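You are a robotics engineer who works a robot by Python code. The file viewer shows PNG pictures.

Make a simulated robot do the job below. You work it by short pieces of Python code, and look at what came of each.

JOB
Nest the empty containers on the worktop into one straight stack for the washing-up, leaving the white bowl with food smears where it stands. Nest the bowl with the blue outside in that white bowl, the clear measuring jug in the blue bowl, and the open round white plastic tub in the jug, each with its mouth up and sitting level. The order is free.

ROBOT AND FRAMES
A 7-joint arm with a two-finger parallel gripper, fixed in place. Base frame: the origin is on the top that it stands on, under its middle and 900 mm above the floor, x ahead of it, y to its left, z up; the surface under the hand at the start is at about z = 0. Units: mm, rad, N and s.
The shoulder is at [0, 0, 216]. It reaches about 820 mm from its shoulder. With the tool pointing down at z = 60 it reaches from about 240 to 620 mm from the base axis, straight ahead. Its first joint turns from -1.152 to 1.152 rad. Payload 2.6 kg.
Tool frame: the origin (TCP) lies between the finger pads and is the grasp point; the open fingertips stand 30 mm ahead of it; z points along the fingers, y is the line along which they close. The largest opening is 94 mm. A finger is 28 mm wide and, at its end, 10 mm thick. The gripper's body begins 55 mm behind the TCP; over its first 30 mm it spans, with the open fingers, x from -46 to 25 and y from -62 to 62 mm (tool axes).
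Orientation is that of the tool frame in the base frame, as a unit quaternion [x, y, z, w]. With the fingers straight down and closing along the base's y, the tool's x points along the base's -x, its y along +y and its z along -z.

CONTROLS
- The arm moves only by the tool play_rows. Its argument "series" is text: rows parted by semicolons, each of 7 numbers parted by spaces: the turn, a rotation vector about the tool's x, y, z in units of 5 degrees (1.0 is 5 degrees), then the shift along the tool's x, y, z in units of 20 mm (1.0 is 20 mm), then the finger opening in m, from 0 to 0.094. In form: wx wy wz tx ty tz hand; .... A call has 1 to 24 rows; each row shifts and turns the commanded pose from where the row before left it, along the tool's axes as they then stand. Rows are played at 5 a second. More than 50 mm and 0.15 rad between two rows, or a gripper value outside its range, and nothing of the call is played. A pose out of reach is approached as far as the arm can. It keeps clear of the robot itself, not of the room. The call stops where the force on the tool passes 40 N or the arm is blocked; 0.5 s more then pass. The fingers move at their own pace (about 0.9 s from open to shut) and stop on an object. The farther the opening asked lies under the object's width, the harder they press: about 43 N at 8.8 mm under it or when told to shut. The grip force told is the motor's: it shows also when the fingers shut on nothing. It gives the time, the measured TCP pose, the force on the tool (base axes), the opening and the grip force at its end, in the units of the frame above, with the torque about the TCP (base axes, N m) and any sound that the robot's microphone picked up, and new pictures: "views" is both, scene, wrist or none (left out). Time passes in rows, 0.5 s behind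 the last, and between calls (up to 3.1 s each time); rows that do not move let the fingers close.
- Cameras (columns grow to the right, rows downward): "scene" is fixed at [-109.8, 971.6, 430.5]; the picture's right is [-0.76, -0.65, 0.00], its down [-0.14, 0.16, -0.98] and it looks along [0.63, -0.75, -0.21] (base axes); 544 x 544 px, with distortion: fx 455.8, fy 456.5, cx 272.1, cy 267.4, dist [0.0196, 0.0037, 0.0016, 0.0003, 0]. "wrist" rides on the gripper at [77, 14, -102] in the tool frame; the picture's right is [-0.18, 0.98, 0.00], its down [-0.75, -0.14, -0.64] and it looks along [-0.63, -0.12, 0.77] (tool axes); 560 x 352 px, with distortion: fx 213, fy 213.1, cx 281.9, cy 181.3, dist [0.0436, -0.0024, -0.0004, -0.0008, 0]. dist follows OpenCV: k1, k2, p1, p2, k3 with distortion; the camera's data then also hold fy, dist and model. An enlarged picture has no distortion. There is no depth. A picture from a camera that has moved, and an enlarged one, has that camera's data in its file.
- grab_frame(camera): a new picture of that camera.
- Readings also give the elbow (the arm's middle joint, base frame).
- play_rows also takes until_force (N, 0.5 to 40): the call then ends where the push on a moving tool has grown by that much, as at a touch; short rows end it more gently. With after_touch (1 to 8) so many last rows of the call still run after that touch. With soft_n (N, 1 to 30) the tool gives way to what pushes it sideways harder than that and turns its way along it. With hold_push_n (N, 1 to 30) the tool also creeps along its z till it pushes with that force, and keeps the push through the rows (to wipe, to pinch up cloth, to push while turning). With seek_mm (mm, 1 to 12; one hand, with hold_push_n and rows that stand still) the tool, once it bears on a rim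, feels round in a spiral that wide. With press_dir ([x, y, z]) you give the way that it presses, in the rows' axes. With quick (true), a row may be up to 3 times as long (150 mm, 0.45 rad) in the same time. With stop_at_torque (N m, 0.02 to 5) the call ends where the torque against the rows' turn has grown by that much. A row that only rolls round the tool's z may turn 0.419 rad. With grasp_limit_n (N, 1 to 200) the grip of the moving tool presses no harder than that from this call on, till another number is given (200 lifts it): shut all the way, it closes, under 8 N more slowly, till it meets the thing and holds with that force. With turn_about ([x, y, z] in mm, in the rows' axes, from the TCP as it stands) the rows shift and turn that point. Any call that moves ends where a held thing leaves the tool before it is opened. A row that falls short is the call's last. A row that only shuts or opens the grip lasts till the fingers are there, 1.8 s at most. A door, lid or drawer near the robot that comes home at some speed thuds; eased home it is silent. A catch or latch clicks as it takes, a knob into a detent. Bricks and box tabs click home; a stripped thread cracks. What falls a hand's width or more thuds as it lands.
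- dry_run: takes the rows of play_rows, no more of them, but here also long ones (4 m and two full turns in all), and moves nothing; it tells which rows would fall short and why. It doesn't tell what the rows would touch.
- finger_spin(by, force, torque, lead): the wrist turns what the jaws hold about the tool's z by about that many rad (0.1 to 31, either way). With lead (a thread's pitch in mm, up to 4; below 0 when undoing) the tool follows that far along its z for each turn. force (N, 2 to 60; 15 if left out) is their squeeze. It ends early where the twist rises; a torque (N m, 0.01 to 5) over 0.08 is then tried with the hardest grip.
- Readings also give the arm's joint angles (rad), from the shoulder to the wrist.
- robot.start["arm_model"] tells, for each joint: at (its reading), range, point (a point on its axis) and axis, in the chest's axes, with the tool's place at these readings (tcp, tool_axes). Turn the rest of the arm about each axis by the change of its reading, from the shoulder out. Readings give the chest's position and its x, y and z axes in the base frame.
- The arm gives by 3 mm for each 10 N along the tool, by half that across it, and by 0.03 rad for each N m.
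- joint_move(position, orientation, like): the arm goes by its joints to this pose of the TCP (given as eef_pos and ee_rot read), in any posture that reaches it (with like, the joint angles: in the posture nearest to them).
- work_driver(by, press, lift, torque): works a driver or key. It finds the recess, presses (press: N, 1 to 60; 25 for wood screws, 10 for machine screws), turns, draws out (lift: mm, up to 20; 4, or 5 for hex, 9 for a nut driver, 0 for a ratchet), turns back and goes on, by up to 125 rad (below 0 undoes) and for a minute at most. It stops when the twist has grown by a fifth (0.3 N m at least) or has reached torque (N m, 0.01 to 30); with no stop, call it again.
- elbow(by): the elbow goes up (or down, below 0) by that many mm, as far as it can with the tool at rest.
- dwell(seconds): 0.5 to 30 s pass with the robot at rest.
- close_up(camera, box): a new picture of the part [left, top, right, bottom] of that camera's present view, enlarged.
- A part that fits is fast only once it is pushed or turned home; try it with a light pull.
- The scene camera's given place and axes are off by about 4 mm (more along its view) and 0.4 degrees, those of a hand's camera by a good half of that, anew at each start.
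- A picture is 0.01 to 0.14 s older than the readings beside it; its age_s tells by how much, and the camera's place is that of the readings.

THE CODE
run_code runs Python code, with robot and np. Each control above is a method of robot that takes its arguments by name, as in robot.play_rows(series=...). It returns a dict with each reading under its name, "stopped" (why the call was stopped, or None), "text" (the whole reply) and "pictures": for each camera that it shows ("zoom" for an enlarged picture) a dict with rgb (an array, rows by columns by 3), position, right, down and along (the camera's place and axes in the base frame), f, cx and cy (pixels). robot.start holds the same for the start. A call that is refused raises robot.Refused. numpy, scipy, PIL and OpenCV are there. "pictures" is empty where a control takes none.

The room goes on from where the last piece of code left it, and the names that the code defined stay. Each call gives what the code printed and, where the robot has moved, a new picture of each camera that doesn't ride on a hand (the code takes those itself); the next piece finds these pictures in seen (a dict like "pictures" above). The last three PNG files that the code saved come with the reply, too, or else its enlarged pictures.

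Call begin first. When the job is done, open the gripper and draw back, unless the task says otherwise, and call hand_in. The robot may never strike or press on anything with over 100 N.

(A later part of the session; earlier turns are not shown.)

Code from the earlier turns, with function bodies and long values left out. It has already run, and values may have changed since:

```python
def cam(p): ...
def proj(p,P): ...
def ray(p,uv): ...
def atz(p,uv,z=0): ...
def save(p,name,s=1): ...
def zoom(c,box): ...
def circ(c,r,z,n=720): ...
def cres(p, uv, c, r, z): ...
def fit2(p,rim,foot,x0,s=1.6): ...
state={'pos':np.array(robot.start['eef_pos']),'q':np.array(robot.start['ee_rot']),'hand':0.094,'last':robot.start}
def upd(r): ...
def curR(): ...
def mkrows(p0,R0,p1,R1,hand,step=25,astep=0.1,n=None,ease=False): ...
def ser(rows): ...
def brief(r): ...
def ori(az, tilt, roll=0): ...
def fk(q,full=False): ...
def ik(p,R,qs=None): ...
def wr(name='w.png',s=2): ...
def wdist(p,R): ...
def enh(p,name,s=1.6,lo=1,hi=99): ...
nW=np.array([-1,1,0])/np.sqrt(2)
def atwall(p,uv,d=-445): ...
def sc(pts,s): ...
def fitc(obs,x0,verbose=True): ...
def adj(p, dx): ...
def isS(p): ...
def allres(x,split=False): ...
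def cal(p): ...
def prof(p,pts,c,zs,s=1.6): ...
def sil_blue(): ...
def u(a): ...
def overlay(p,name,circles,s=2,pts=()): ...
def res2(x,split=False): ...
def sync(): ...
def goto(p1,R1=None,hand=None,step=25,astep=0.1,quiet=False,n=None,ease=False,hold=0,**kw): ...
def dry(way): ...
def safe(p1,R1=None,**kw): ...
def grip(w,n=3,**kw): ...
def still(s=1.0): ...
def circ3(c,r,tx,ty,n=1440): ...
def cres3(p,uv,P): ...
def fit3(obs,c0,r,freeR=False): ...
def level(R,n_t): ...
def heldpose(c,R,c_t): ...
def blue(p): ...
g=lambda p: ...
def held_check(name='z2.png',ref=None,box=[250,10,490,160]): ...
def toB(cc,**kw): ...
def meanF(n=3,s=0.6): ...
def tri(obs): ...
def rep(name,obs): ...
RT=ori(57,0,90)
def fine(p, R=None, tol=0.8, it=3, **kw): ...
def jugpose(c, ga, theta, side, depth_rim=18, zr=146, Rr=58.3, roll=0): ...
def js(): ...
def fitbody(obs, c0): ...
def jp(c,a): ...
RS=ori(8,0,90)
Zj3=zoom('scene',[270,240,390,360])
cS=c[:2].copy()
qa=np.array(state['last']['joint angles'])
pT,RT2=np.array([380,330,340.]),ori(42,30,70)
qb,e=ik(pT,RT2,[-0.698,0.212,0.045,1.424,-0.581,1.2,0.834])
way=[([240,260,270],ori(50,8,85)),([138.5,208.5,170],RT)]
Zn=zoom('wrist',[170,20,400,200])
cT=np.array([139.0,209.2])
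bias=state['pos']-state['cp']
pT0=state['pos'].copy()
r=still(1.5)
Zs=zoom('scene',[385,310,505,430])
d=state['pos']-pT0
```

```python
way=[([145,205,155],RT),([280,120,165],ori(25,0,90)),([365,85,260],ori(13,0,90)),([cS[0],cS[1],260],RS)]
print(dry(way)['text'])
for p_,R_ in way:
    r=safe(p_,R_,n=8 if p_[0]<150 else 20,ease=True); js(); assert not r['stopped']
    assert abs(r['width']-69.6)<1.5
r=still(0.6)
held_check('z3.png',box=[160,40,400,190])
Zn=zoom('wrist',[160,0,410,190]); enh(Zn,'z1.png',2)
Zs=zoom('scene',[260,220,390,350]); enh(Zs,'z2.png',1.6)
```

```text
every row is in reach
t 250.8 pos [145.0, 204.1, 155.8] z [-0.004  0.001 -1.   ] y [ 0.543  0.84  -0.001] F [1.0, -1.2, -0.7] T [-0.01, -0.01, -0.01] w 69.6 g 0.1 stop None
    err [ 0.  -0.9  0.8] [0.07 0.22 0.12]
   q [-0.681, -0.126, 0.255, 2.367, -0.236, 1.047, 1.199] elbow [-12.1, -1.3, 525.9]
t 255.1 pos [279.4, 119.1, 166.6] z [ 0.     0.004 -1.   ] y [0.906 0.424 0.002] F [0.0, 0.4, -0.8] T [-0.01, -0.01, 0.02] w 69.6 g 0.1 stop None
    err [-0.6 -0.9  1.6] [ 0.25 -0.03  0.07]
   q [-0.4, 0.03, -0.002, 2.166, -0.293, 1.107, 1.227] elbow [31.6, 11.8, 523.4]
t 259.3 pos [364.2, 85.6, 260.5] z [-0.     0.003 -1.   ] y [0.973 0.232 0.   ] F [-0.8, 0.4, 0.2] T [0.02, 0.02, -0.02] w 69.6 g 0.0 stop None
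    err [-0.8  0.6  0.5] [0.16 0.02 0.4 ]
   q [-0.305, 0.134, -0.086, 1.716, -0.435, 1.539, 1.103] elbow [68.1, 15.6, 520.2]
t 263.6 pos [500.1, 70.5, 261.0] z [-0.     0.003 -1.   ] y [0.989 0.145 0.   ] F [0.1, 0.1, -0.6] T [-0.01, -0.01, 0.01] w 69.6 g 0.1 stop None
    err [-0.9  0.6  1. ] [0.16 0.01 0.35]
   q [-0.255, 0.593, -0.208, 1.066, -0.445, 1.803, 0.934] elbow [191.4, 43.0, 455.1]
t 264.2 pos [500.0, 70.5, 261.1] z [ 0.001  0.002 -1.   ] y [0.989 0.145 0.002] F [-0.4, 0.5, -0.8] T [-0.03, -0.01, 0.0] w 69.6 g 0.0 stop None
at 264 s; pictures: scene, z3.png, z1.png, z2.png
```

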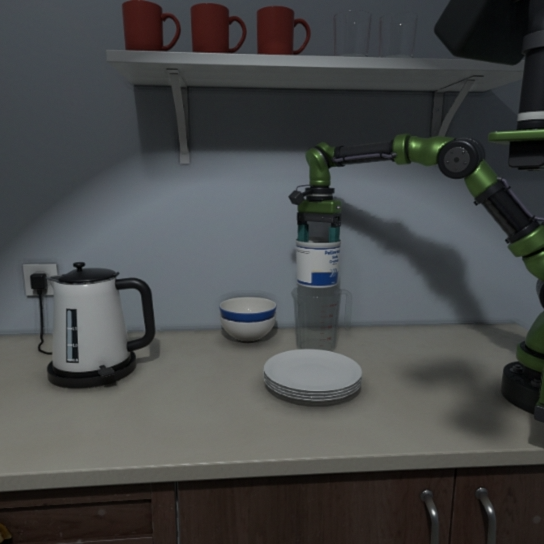

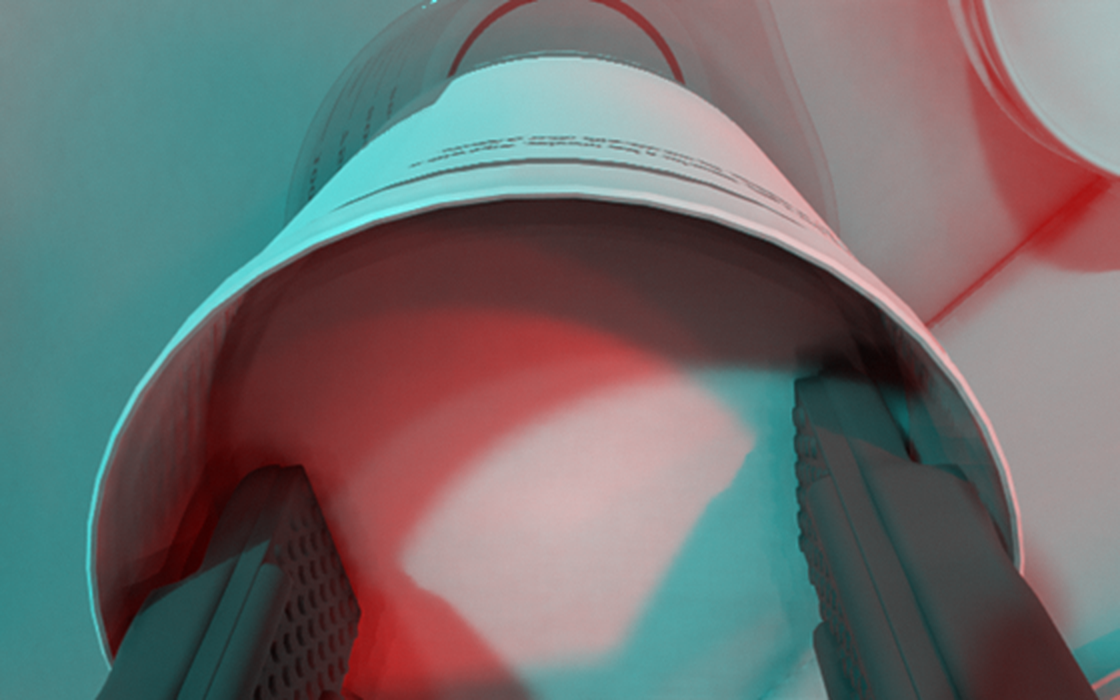

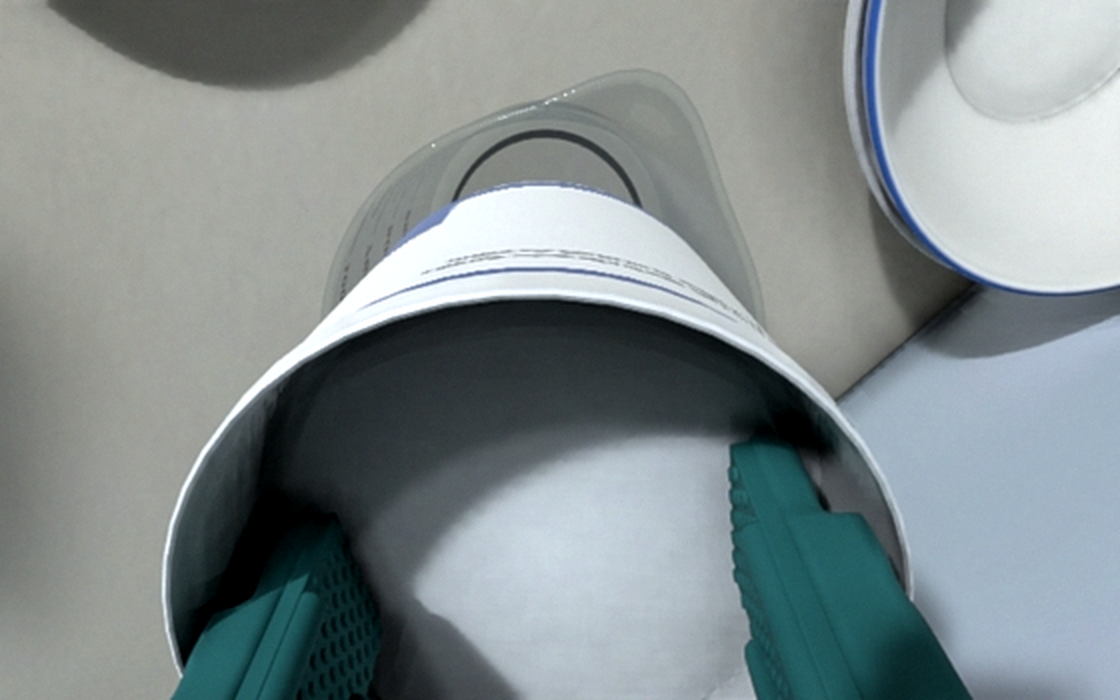

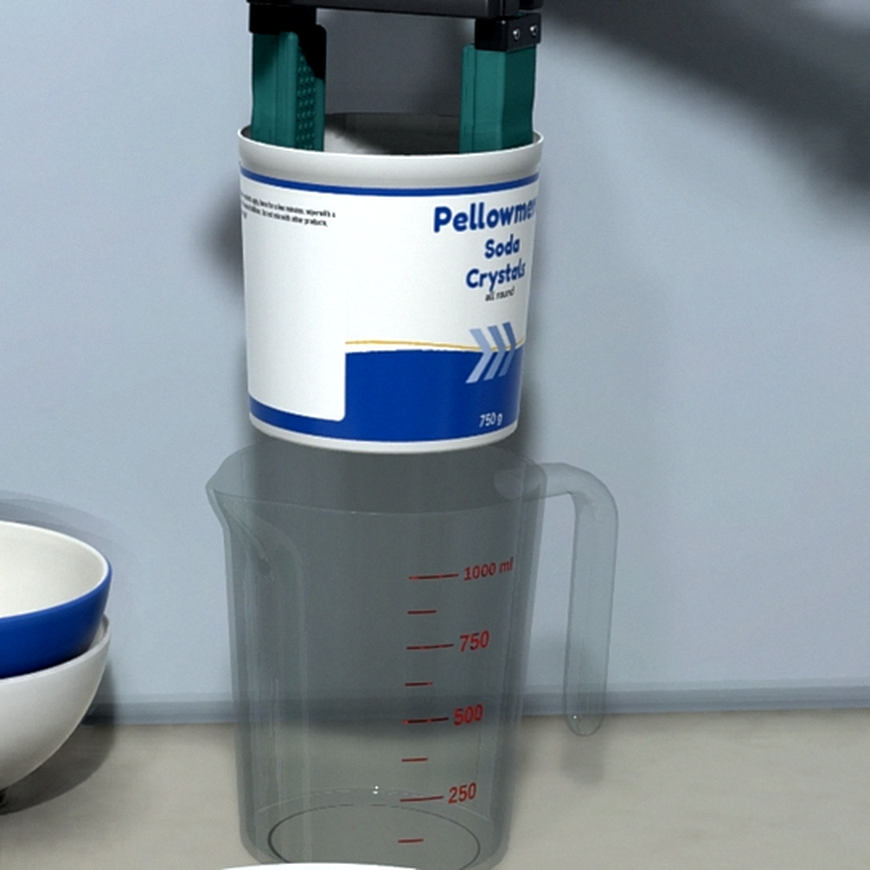

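```python
ctb,ntb=fitbody([(Zs,sc([(238,134),(280,147),(390,154),(490,149),(543,138),(390,113)],1.6),54.8,105),(Zs,sc([(250,422),(290,440),(385,451),(470,445),(516,430)],1.6),49.0,1.5),
   (Zn,sc([(165,570),(200,455),(280,365),(400,308),(540,293),(680,318),(800,385),(875,475),(910,570)],2),54.8,105),(Zn,sc([(470,196),(540,182),(610,192)],2),49.0,1.5)],[500,70,164])
cj,nj=fitbody([(Zn,sc([(326,300),(345,230),(385,180),(435,144),(759,310),(748,260)],2),59,145.8),(Zn,sc([(456,195),(490,148),(545,133),(600,152),(637,203)],2),40.1,0.5),
   (Zj3,sc([(185,345),(260,327),(345,324),(450,338),(517,368),(440,404),(360,410),(260,404)],1.6),59,145.8),(Zj3,sc([(220,765),(260,735),(335,727),(410,743),(447,775)],1.6),40.1,0.5)],[501,70,0])
d=np.r_[(cj-ctb)[:2],0]; print(d)
d=np.clip(d,-3,3)
r=goto(state['cp']+d+[0,0,-8],step=3,until_force=1.8)
r=goto(state['cp']+[0,0,-90],step=4,until_force=1.8)
r=still(0.6)
Zs=zoom('scene',[260,240,380,360]); enh(Zs,'z2.png',1.6)
Zn=zoom('wrist',[130,0,440,200]); enh(Zn,'z1.png',2)
```

```text
base [502.6  70.3 163.3] normal [-0.001 -0.005  1.   ] tilt 0.29 rms 1.0
base [501.1  70.5  -2.5] normal [ 0.006 -0.002  1.   ] tilt 0.35 rms 0.67
[-1.52639039  0.18499459  0.        ]
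t 265.1 pos [498.6, 71.2, 254.1] z [ 0.001  0.002 -1.   ] y [0.989 0.145 0.002] F [-0.2, -0.6, -0.4] T [-0.05, -0.05, 0.0] w 69.6 g 0.1 stop None
    err [-0.9  1.1  2.1] [ 0.09 -0.08  0.35]
t 270.1 pos [499.1, 69.8, 162.9] z [ 0.  0. -1.] y [0.989 0.145 0.   ] F [0.3, -0.3, -0.2] T [-0.01, -0.01, 0.0] w 69.6 g 0.0 stop None
    err [-0.4 -0.3  0.9] [0.   0.   0.35]
t 270.7 pos [499.2, 69.8, 163.2] z [ 0.001  0.002 -1.   ] y [0.989 0.145 0.002] F [-0.7, 0.2, -1.0] T [0.0, 0.01, 0.01] w 69.6 g 0.0 stop None
at 271 s; pictures: scene, z2.png, z1.png
```

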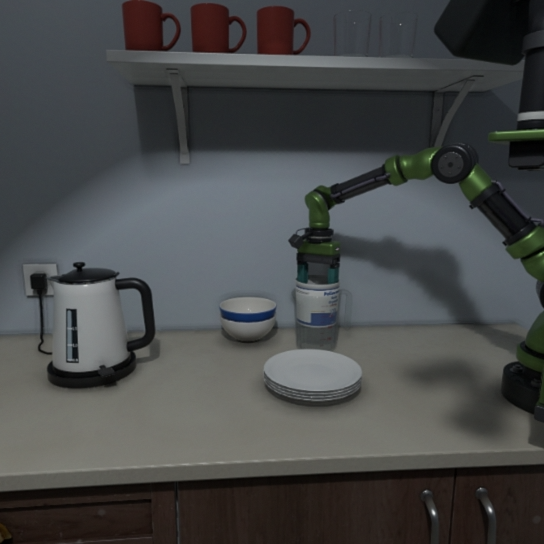

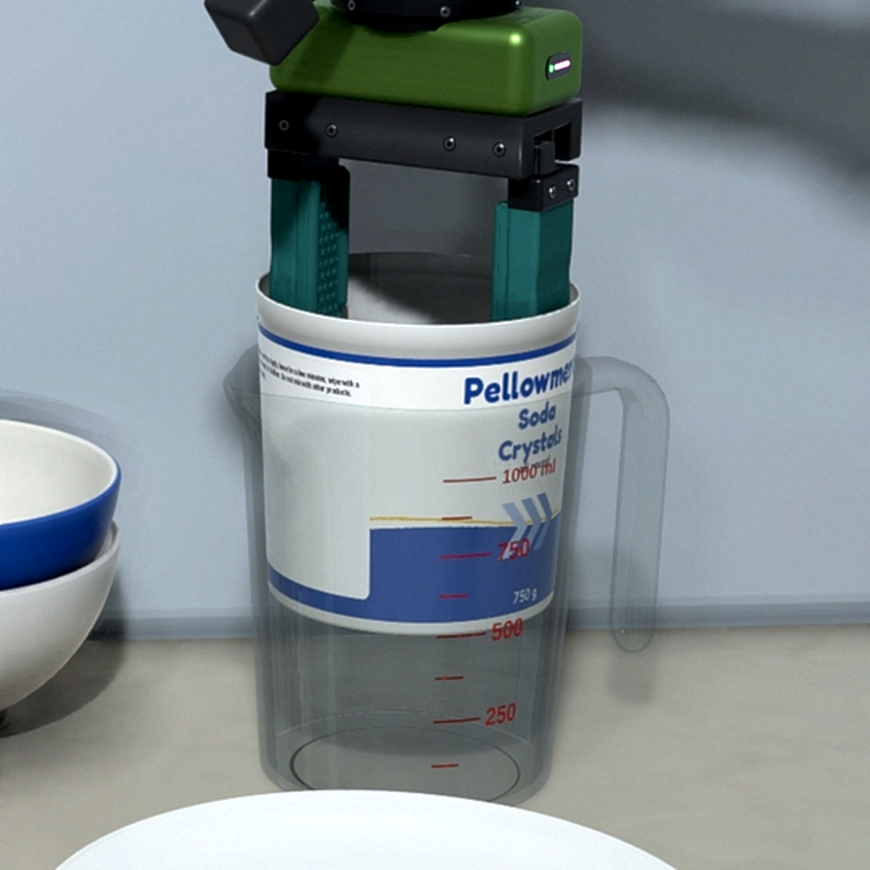

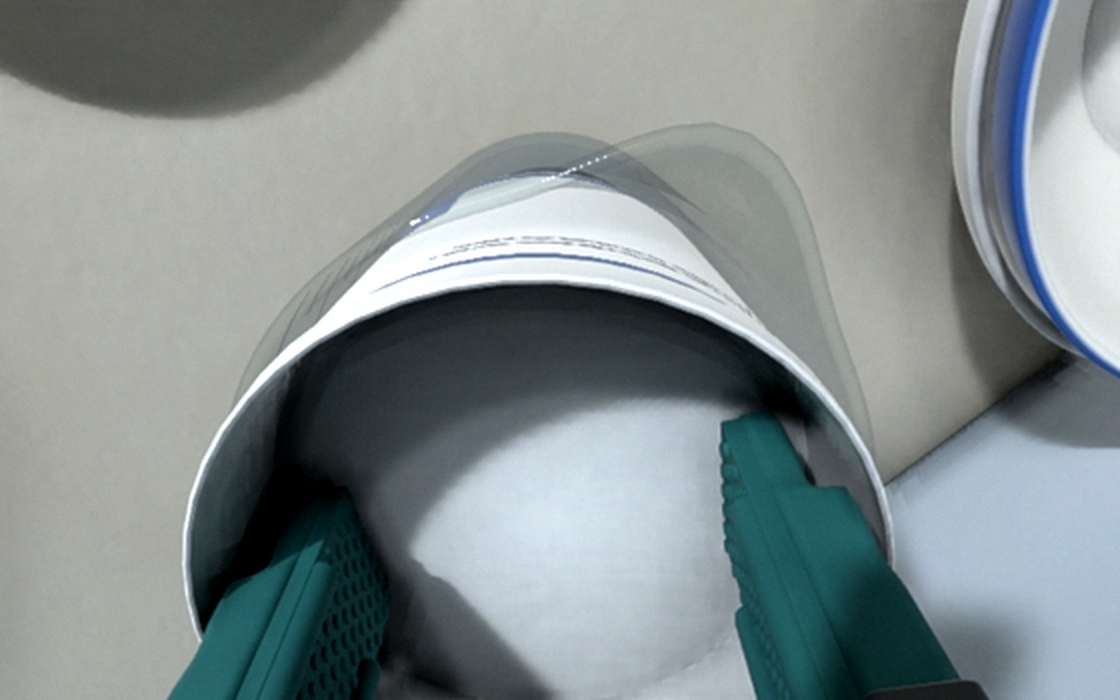

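```python
r=goto(state['cp']+[0,0,-64],step=2.7,until_force=1.8)
F,T=meanF(3)
Zs=zoom('scene',[260,240,380,360]); enh(Zs,'z2.png',1.6)
Zn=zoom('wrist',[130,0,440,200]); enh(Zn,'z1.png',2)
```

```text
t 274.4 pos [498.7, 71.3, 124.4] z [ 0.001  0.002 -1.   ] y [0.989 0.145 0.002] F [-0.6, 0.8, 0.6] T [-0.05, -0.05, 0.05] w 69.6 g 0.0 stop stopped in row 16: the force on the tool changed by as much as was asked; the commanded pose now lies on the row's line, as far along as the tool got
    err [-0.8  1.2 26.4] [ 0.09 -0.08  0.35]
pos [498.7  71.3 124.4] F [-0.5  -0.1  -0.97] T [0.017 0.017 0.02 ] w 69.6
at 276 s; pictures: scene, z2.png, z1.png
```

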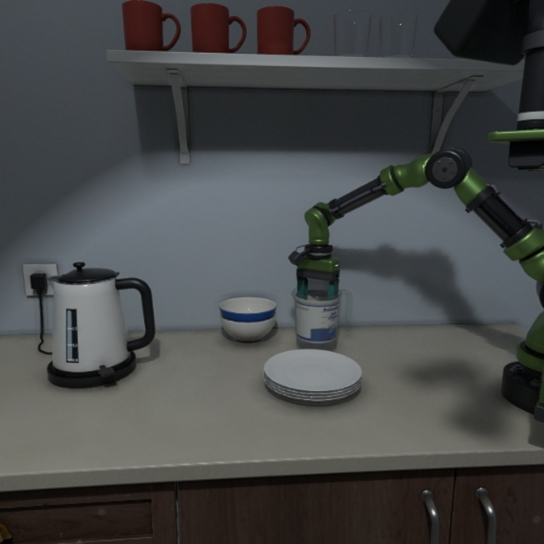

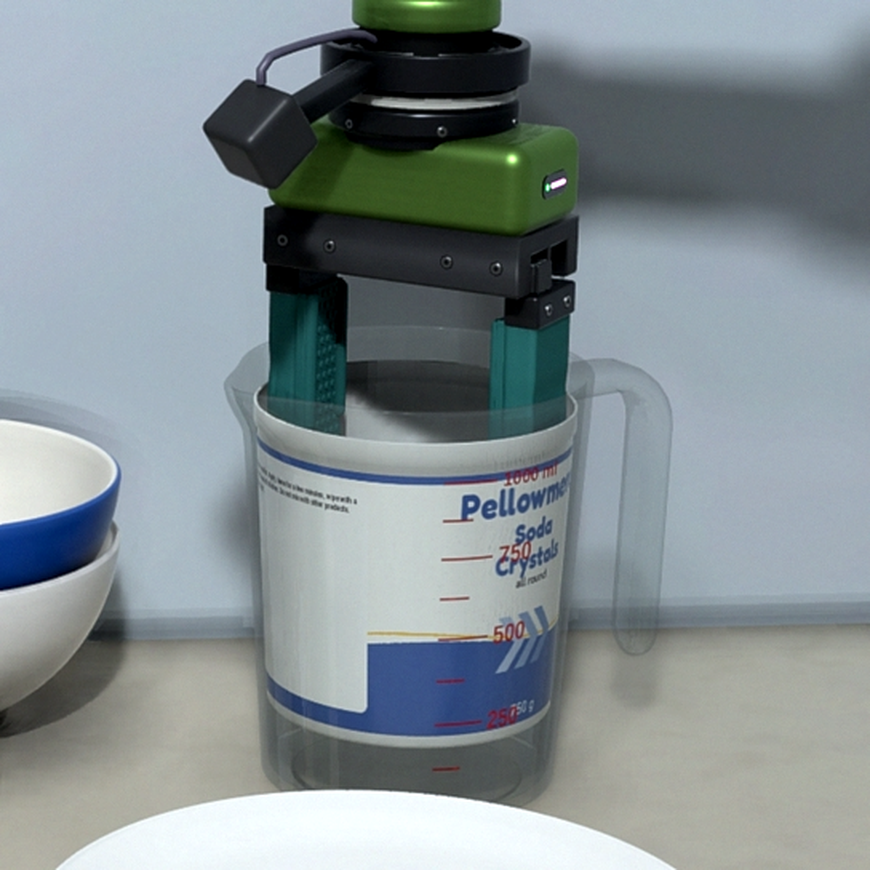

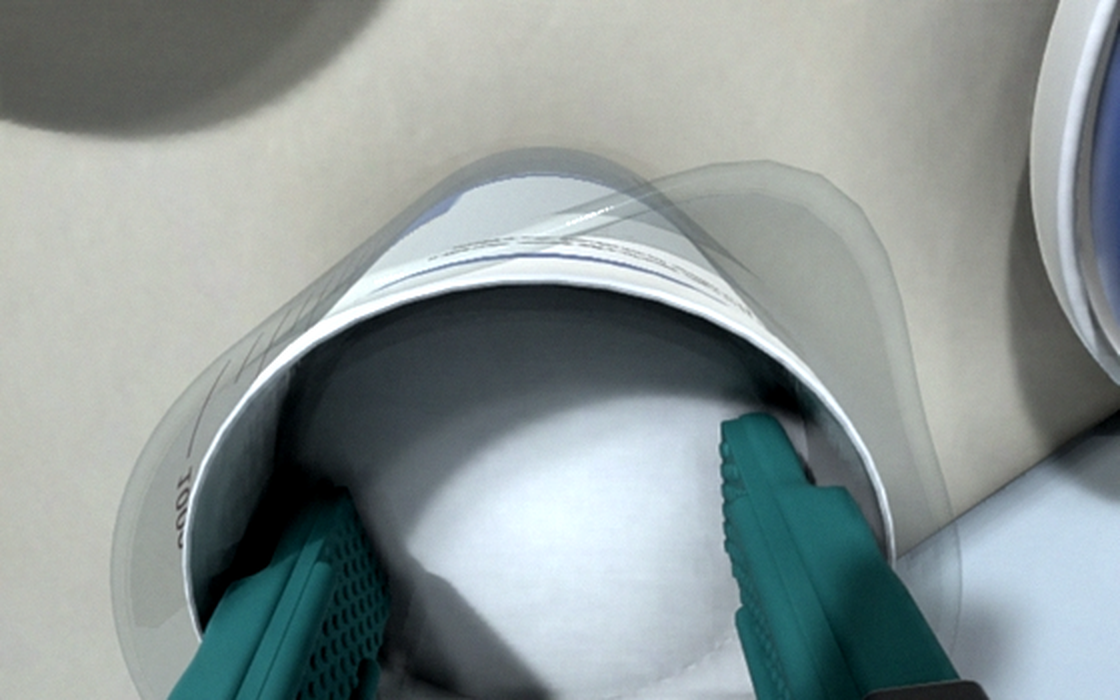

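```python
for i in range(14):
    r=goto(state['cp']+[0,0,-1.5],n=2,quiet=True)
    F,T=meanF(2,0.5)
    if F[2]>1.5 or np.hypot(F[0],F[1])>2.0: break
Zs=zoom('scene',[260,240,380,360]); enh(Zs,'z2.png',1.6)
```

```text
pos [498.8  71.3 124.2] F [0.35 0.35 2.35] T [-0.02   0.045  0.05 ] w 69.6
at 278 s; pictures: scene, z2.png
```

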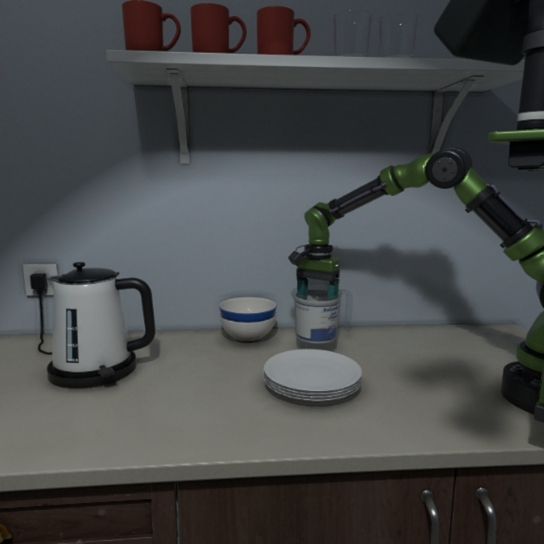

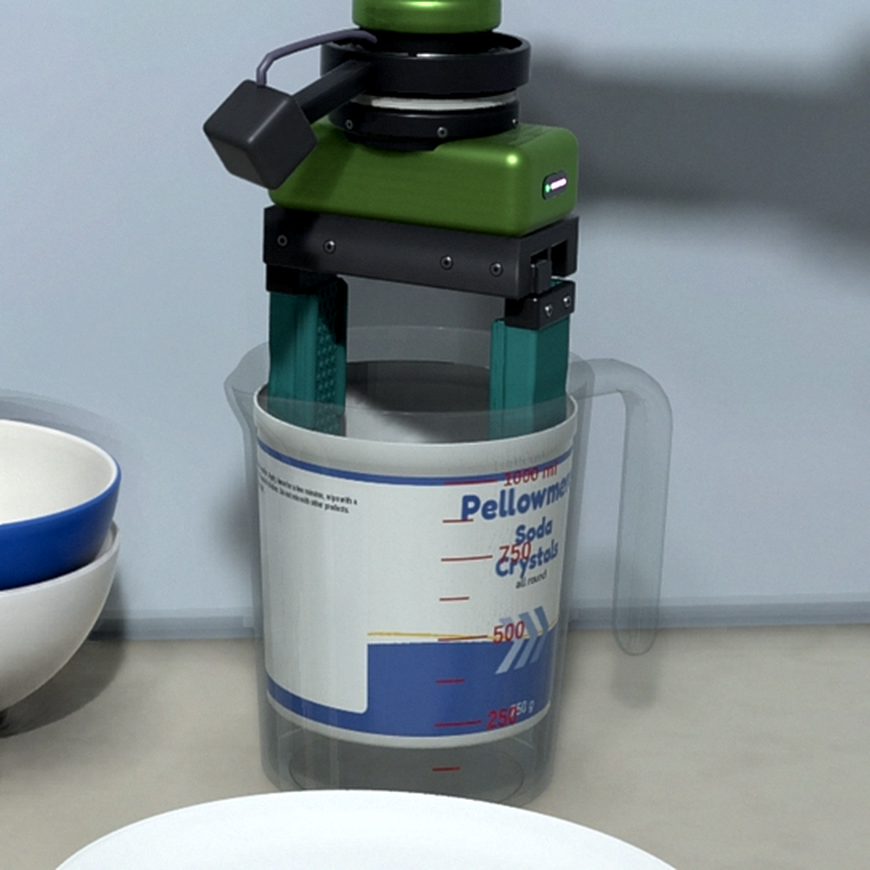

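```python
r=goto(state['cp']+[0,0,0.8],n=1,quiet=True)
r=grip(0.052,4)
r=still(0.8)
r=goto(state['cp']+[0,0,110],step=6,until_force=2.5); 
r=still(0.6)
Zs=zoom('scene',[270,250,380,360]); enh(Zs,'z2.png',1.6)
Wj4=zoom('wrist',[160,10,410,200]); enh(Wj4,'z1.png',2)
```

```text
t 279.6 pos [498.7, 71.3, 124.2] z [ 0.001  0.002 -1.   ] y [0.989 0.145 0.002] F [0.4, 0.8, 0.5] T [0.01, 0.02, -0.03] w 52.1 g 0.1 stop None
t 280.4 pos [498.7, 71.3, 124.2] z [ 0.001  0.002 -1.   ] y [0.989 0.145 0.002] F [0.6, -0.2, -0.2] T [0.04, 0.0, 0.0] w 52.1 g 0.1 stop None
t 285.2 pos [499.1, 71.2, 235.1] z [ 0.001  0.002 -1.   ] y [0.989 0.145 0.002] F [0.2, 0.5, -1.2] T [0.01, -0.02, 0.01] w 52.1 g 0.1 stop None
    err [ 0.4 -0.1  1.4] [0. 0. 0.]
t 285.8 pos [499.1, 71.2, 234.9] z [ 0.001  0.002 -1.   ] y [0.989 0.145 0.002] F [-0.7, -0.1, -0.4] T [0.01, 0.04, 0.01] w 52.1 g 0.0 stop None
at 286 s; pictures: scene, z2.png, z1.png
```

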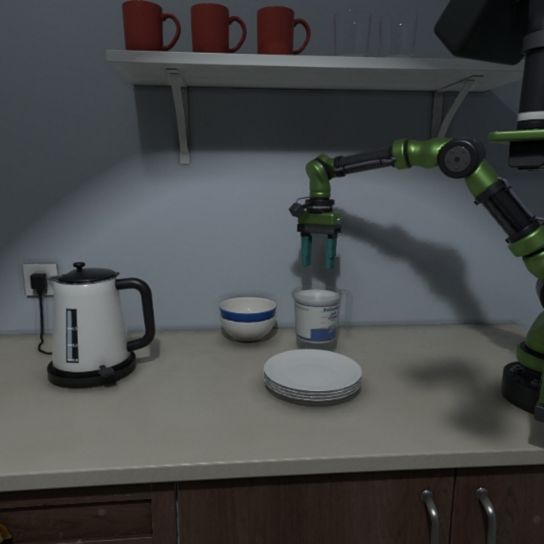

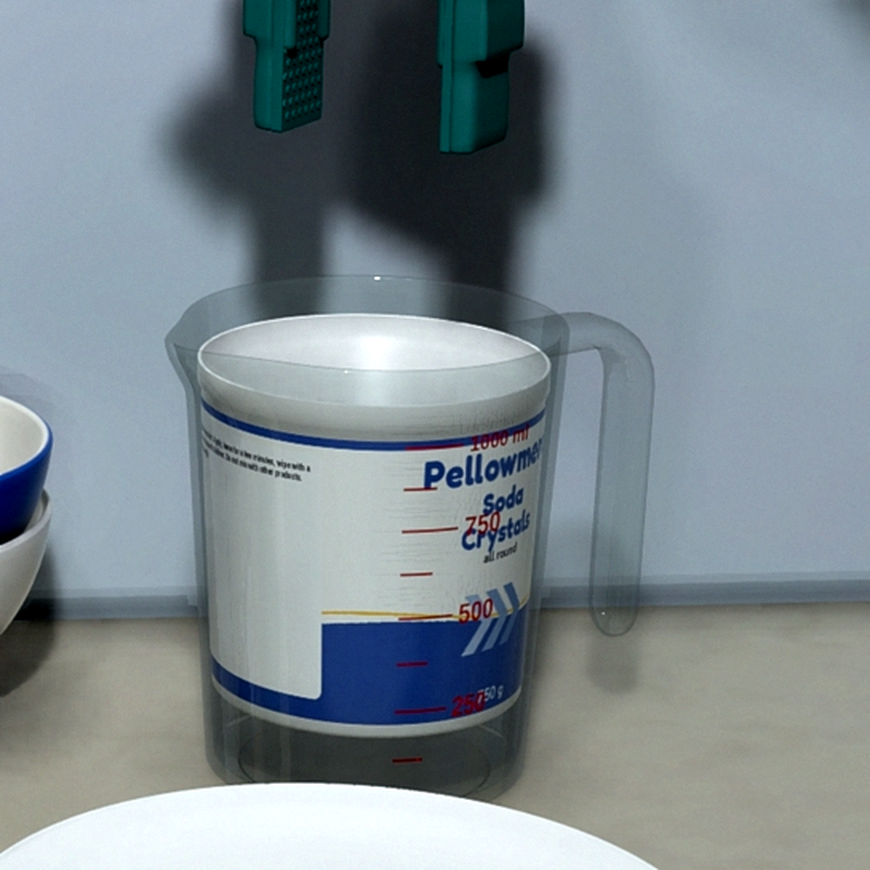

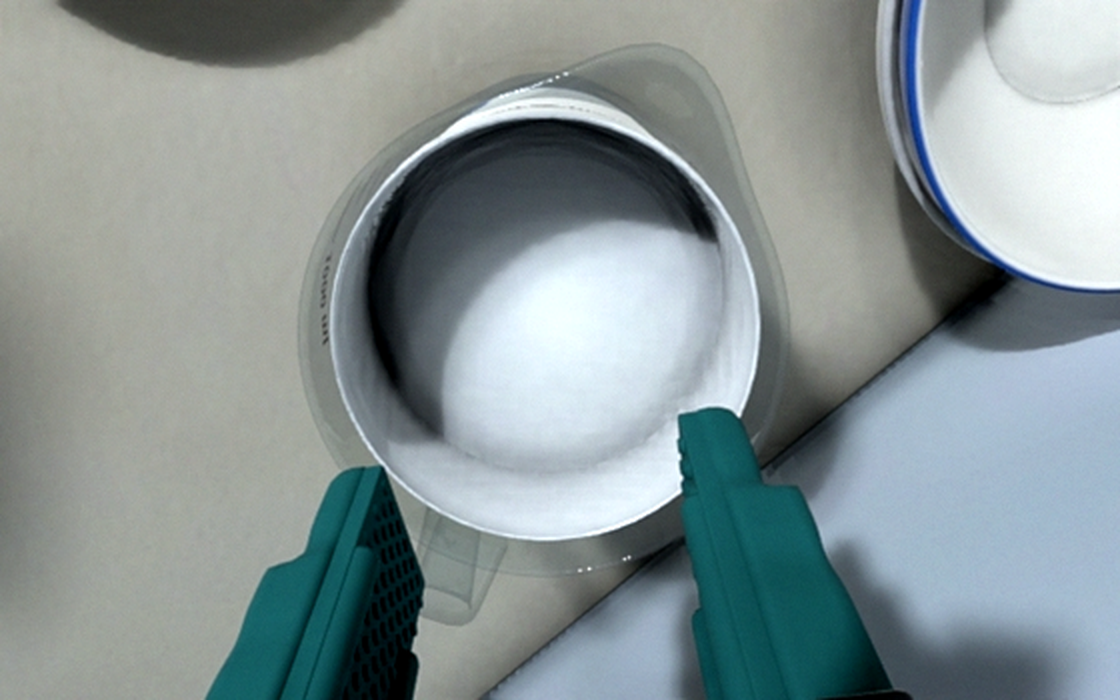

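```python
Zj4=Zs
cj,nj=fitbody([(Wj4,sc([(302,330),(320,240),(365,165),(425,117),(322,450),(520,573),(600,569),(788,330),(775,250)],2),59,145.8),
   (Zj4,sc([(200,300),(280,280),(378,276),(480,288),(567,325),(480,361),(380,370),(280,362)],1.6),59,145.8),(Zj4,sc([(207,755),(222,780),(522,770),(500,795)],1.6),50.5,2)],[500,70,0])
ct_,nt_=fit3([(Wj4,sc([(333,320),(355,228),(420,152),(545,113),(660,150),(730,225),(758,320),(745,400),(650,513),(550,540),(450,518),(365,440)],2)),(Zj4,sc([(199,358),(250,325),(360,314),(470,327),(550,366),(480,397),(380,404),(270,394)],1.6))],[500,70,132],54.8)
cJ=cj[:2]+nj[:2]*100
P,e=tri([(Wj4,sc([(445,600)],2)),(Zj4,sc([(615,345)],1.6))]); d=P[:2]-cJ; print(P,e,np.linalg.norm(d),np.degrees(np.arctan2(d[1],d[0])))
Pw=atz(cal(Wj4),sc([(418,612),(470,622),(445,560)],2),130); print([(np.linalg.norm(p_[:2]-cJ).round(1),np.degrees(np.arctan2(*(p_[:2]-cJ)[::-1])).round(1)) for p_ in Pw])
hz=-114
q=cal(Zj4); npl=u(hz+90)
for uv in [(545,335),(585,330),(610,340),(624,365),(627,400),(622,500),(615,600),(590,313)]:
    dd=ray(q,sc([uv],1.6))[0]; t=(np.r_[cJ,0]-q['position'])@npl/(dd@npl); P=q['position']+t*dd
    print(uv,'r',((P[:2]-cJ)@u(hz)[:2]).round(1),'z',P[2].round(1))
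```

```text
base [499.3  73.9  -1.8] normal [ 0.003 -0.008  1.   ] tilt 0.52 rms 0.98
centre [499.8  71.1 131.8] R 54.8 normal [0.017 0.002 1.   ] tilt 0.97 rms 0.56
[463.10140948 -10.60034247 125.31124398] [0.3, 0.3] 91.31230830591943 -113.59919133103145
[(np.float64(96.4), np.float64(-118.0)), (np.float64(94.2), np.float64(-107.7)), (np.float64(73.0), np.float64(-117.7))]
(545, 335) r 63.4 z 131.9
(585, 330) r 78.7 z 131.8
(610, 340) r 88.6 z 127.3
(624, 365) r 94.4 z 118.3
(627, 400) r 96.1 z 106.3
(622, 500) r 95.6 z 72.4
(615, 600) r 94.3 z 38.2
(590, 313) r 80.4 z 137.2
at 286 s; pictures: none, as the robot has not moved
```

```python
hz=-113.5; cJ=np.array([499.6,72.5])
RH=ori(hz+180,14,0); zh=RH.as_matrix()[:,2]
tipH=np.r_[cJ,110]+84*u(hz); gH=tipH-30.3*zh
way=[([480,50,240],ori(8,0,10)),(gH-75*zh+[0,10,0],RH),(gH-45*zh,RH)]
Rfin=ori(10,14,0); pfin=np.array([666,145,0])+u(190)*91.3+[0,0,139.4+50]
print(dry(way+[(gH,RH),(gH+[0,0,105],RH),(pfin+[0,0,55],Rfin),(pfin,Rfin)])['text'])
q=None
for p_,R_ in way+[(gH,RH)]:
    q,e=ik(p_,R_,q); pts=fk(q,True)[2]; print(q,e,pts[[3,5]].round().tolist(),(pts[[3,4,5]]@nW).round(),round((np.array(p_)+R_.apply([77,14,-102]))@nW))
sync()
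for p_,R_ in way:
    r=safe(p_,R_,step=12,astep=0.1,hand=0.052); js(); assert not r['stopped']
fine(way[-1][0])
r=still(0.6)
Zn=zoom('wrist',[170,30,400,200]); enh(Zn,'z1.png',2)
Zs=zoom('scene',[280,230,400,350]); enh(Zs,'z2.png',1.6)
```

```text
every row is in reach
[-0.084  0.499  0.032  1.271 -0.508  1.641 -0.342] 0.0 [[173.0, 15.0, 474.0], [480.0, 50.0, 440.0]] [-112. -176. -304.] -238
[ 0.353  0.394  0.279  1.559 -0.235  1.334 -1.689] 0.0 [[138.0, -43.0, 491.0], [437.0, -62.0, 406.0]] [-128. -206. -353.] -358
[ 0.356  0.435  0.276  1.597 -0.207  1.241 -1.676] 0.0 [[148.0, -47.0, 485.0], [440.0, -65.0, 377.0]] [-138. -216. -357.] -363
[ 0.331  0.502  0.275  1.647 -0.171  1.095 -1.621] 0.0 [[166.0, -50.0, 474.0], [444.0, -56.0, 334.0]] [-153. -226. -353.] -359
t 288.9 pos [480.7, 50.2, 239.8] z [ 0.  0. -1.] y [0.038 0.999 0.   ] F [0.2, -0.5, 0.3] T [0.04, 0.03, 0.0] w 52.1 g 0.1 stop None
    err [ 0.7  0.2 -0.2] [ 0.    0.   -0.18]
   q [-0.077, 0.501, 0.042, 1.272, -0.508, 1.637, -0.335] elbow [174.1, 13.5, 474.0]
t 291.9 pos [455.5, -18.6, 212.4] z [ 0.102  0.221 -0.97 ] y [-0.917  0.398 -0.005] F [-0.6, -0.5, 0.5] T [0.02, -0.01, 0.01] w 52.1 g 0.0 stop None
    err [-0.4 -0.7  0.2] [-0.05 -0.32  0.04]
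   q [0.361, 0.393, 0.286, 1.564, -0.232, 1.325, -1.689] elbow [136.7, -43.3, 491.5]
t 292.9 pos [458.4, -20.4, 181.4] z [ 0.101  0.223 -0.97 ] y [-0.917  0.399 -0.004] F [0.0, -0.7, 0.2] T [-0.01, -0.02, 0.03] w 52.1 g 0.1 stop None
    err [-0.4  0.8 -1.7] [ 0.05 -0.25 -0.04]
   q [0.363, 0.436, 0.283, 1.6, -0.204, 1.23, -1.674] elbow [146.2, -48.5, 488.8]
fine err [ 1.1 -1.   0.8] [-0.04 -0.31 -0.05]
t 295.2 pos [460.0, -22.2, 183.8] z [ 0.1   0.22 -0.97] y [-0.917  0.399 -0.004] F [0.4, -0.8, 0.0] T [-0.02, -0.01, -0.01] w 52.1 g 0.2 stop None
at 295 s; pictures: scene, z1.png, z2.png
```

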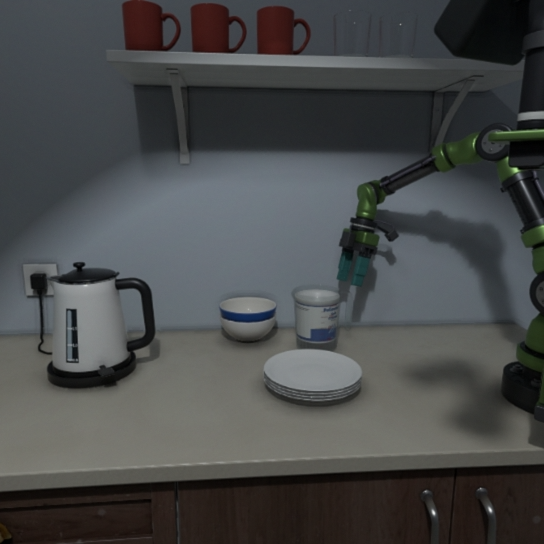

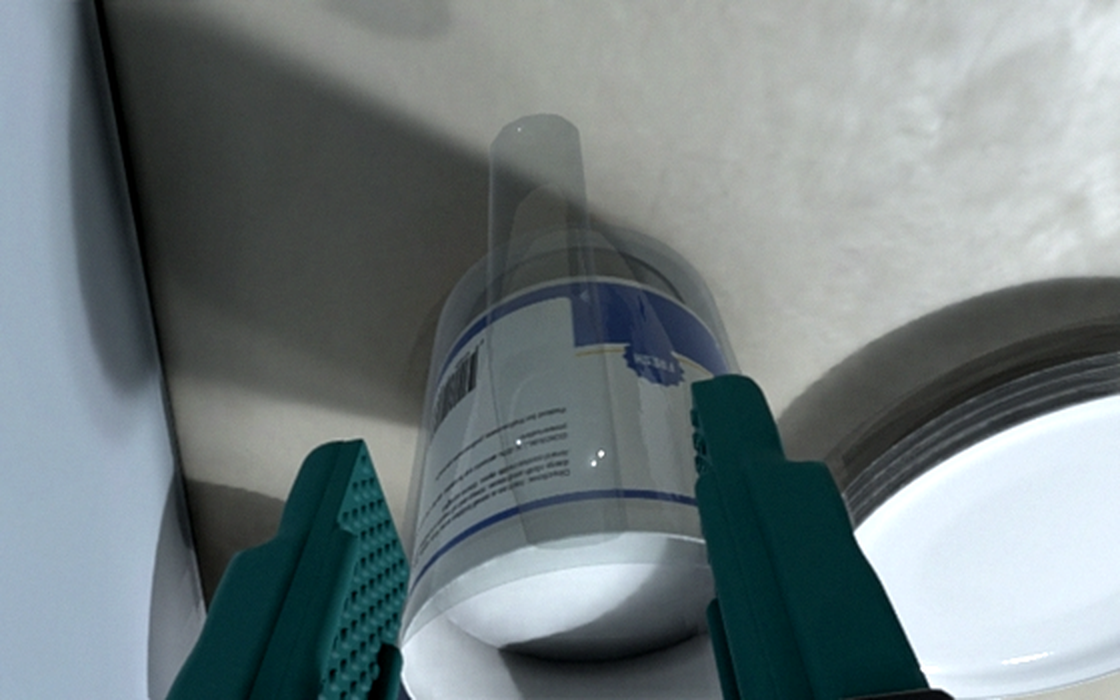

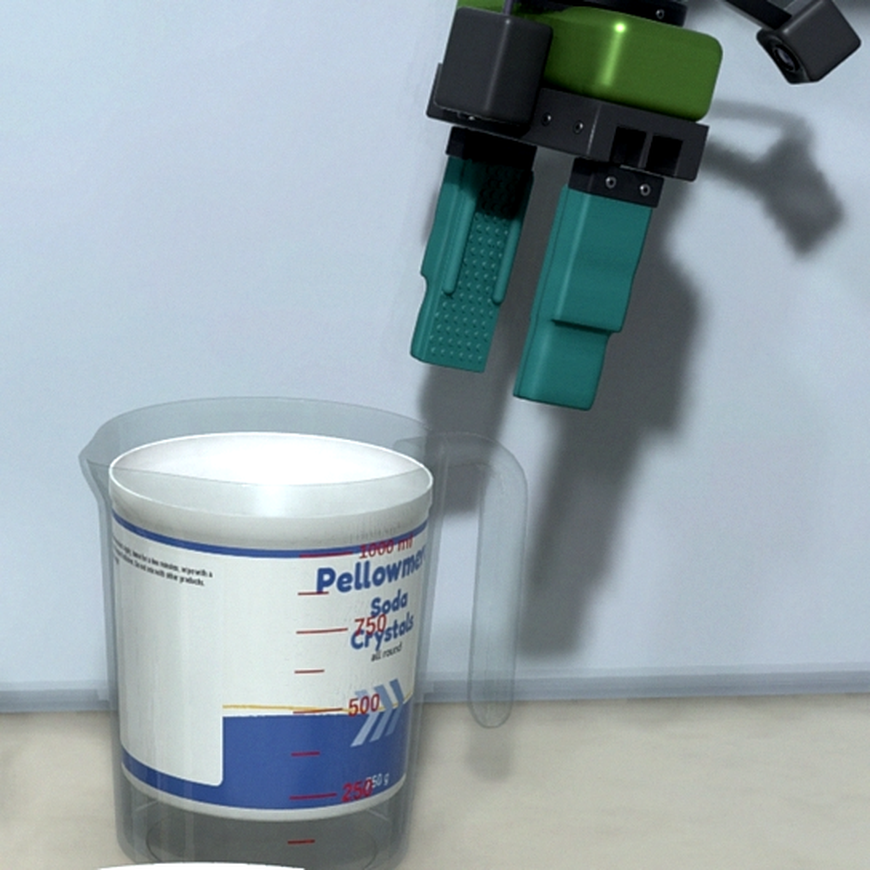

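```python
Rm=curR().as_matrix()
for uv,z in [((535,130),30),((572,530),134),((553,400),128)]:
    P=atz(cal(Zn),sc([uv],2),z)[0]; print(P.round(1),'tool y',((P-state['pos'])@Rm[:,1]).round(1),'r',np.linalg.norm(P[:2]-cJ).round(1))
off=np.mean([((atz(cal(Zn),sc([uv],2),z)[0]-state['pos'])@Rm[:,1]) for uv,z in [((572,530),134),((553,400),128)]])
off=float(np.clip(off,-3,3))
tgt=state['pos']+off*Rm[:,1]; tgt=tgt+((gH-tgt)@Rm[:,2])*Rm[:,2]+((gH-tgt)@Rm[:,0])*Rm[:,0]-1.0*Rm[:,2]
bias=state['pos']-state['cp']
r=safe(tgt-bias,RH,step=4,until_force=2.0,hold=1); assert not r['stopped']
print(state['pos']-tgt)
r=grip(0.034,3)
Zs=zoom('scene',[300,260,380,340]); enh(Zs,'z2.png',1.6)
Zn=zoom('wrist',[170,30,400,200]); enh(Zn,'z1.png',2)
```

```text
[459.9 -11.5  30. ] tool y 5.0 r 92.9
[475.5  21.1 134. ] tool y 3.3 r 56.8
[461.6  -6.8 128. ] tool y 4.9 r 87.9
t 297.9 pos [461.5, -9.3, 141.1] z [ 0.1   0.22 -0.97] y [-0.917  0.398 -0.004] F [0.0, -0.3, -0.6] T [0.02, 0.02, 0.01] w 52.1 g 0.1 stop None
    err [0.  0.1 0.2] [-0.11 -0.22  0.05]
[-0.33505098  1.63203112  0.73538244]
t 299.1 pos [461.5, -9.2, 141.0] z [ 0.1   0.22 -0.97] y [-0.917  0.399 -0.004] F [-0.4, -0.2, 0.1] T [-0.01, 0.0, -0.04] w 34.2 g 0.1 stop None
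at 299 s; pictures: scene, z2.png, z1.png
```

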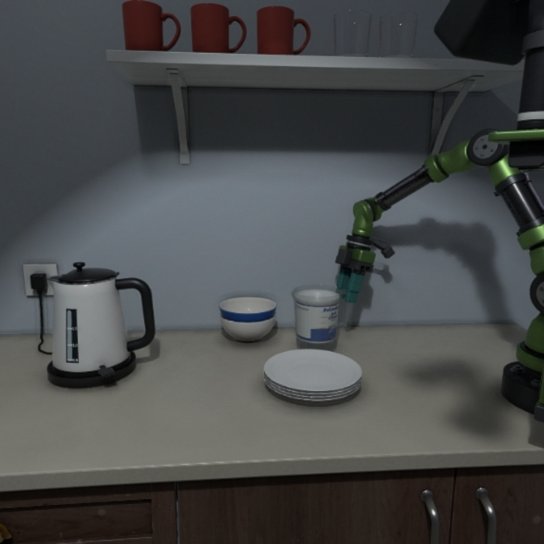

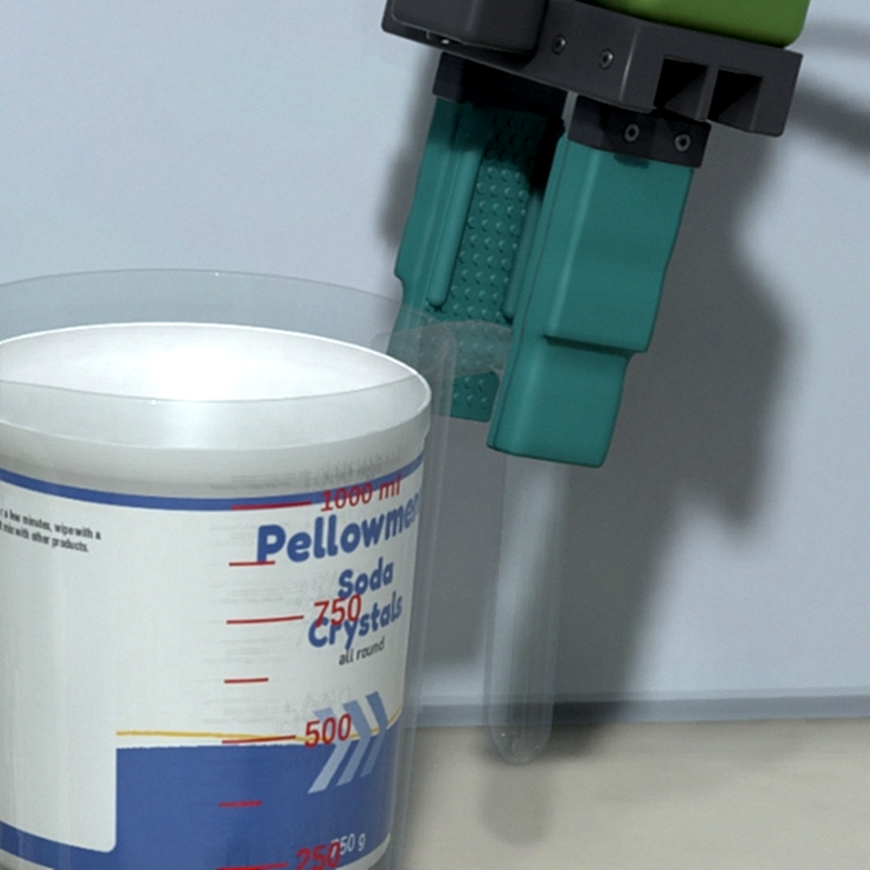

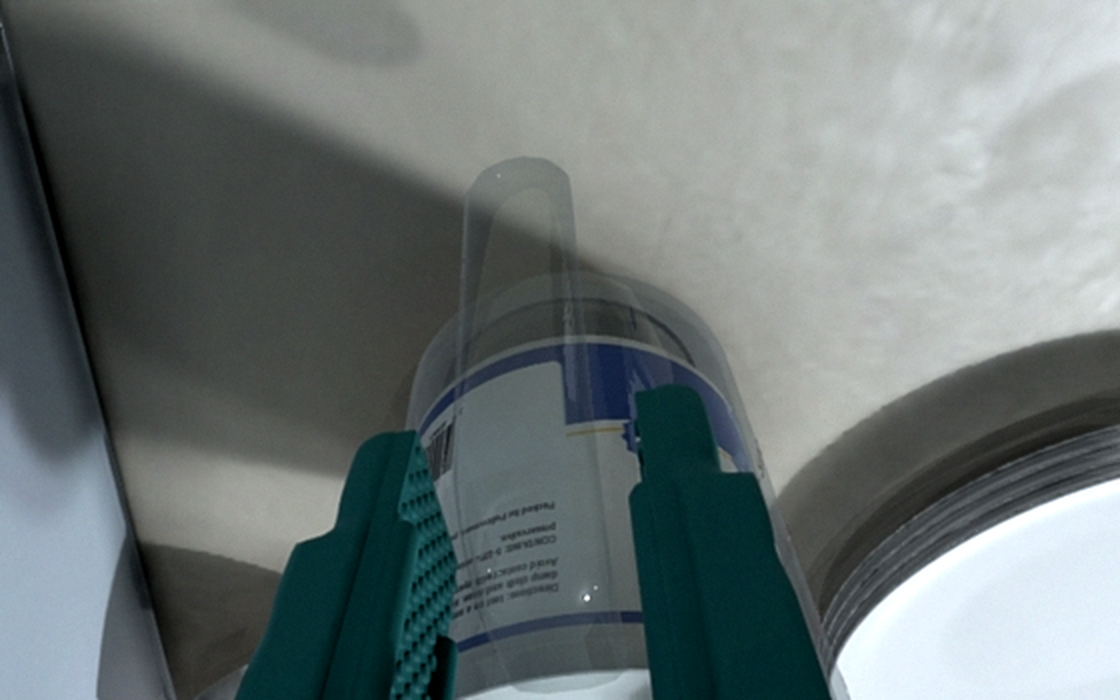

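```python
r=goto(state['cp']+2.2*zh,n=2,quiet=True)
r=grip(0.0,4)
F,T=meanF(2)
pH0=state['pos'].copy()
box=[170,30,400,200]
Za=zoom('wrist',box)
r=goto(state['cp']+[0,0,9],step=1.5,hold=1)
Zb_=zoom('wrist',box)
F,T=meanF(2,2.0)
Zc=zoom('wrist',box)
F,T=meanF(2,3.0)
Zd=zoom('wrist',box)
n_=lambda p: g(p)/g(p).mean()*110
save(np.clip(np.stack([n_(Zb_),n_(Zc),n_(Zd)],2),0,255).astype(np.uint8),'z1.png',2)
save(np.clip(np.stack([n_(Za),n_(Zd),n_(Zd)],2),0,255).astype(np.uint8),'z3.png',2)
Zs=zoom('scene',[270,250,380,360]); enh(Zs,'z2.png',1.6)
```

```text
t 301.4 pos [461.7, -9.7, 139.4] z [ 0.1    0.224 -0.969] y [-0.917  0.399 -0.002] F [0.4, 0.1, 0.2] T [0.02, -0.01, -0.05] w 21.9 g 43.3 stop None
pos [461.7  -9.7 139.4] F [0.4  0.75 0.4 ] T [ 0.03   0.05  -0.035] w 21.9
t 304.1 pos [461.0, -8.6, 148.5] z [ 0.1    0.217 -0.971] y [-0.917  0.398 -0.005] F [0.9, -0.3, -1.4] T [-0.16, 0.05, 0.0] w 21.9 g 42.9 stop None
    err [-0.7  0.3  0.7] [-0.27 -0.19  0.05]
pos [460.9  -8.6 148.3] F [ 0.15  0.05 -1.9 ] T [-0.145  0.06  -0.01 ] w 21.9
pos [460.9  -8.6 148.3] F [-0.15 -0.5  -1.95] T [-0.16   0.065 -0.005] w 21.9
at 314 s; pictures: scene, z1.png, z3.png, z2.png
```

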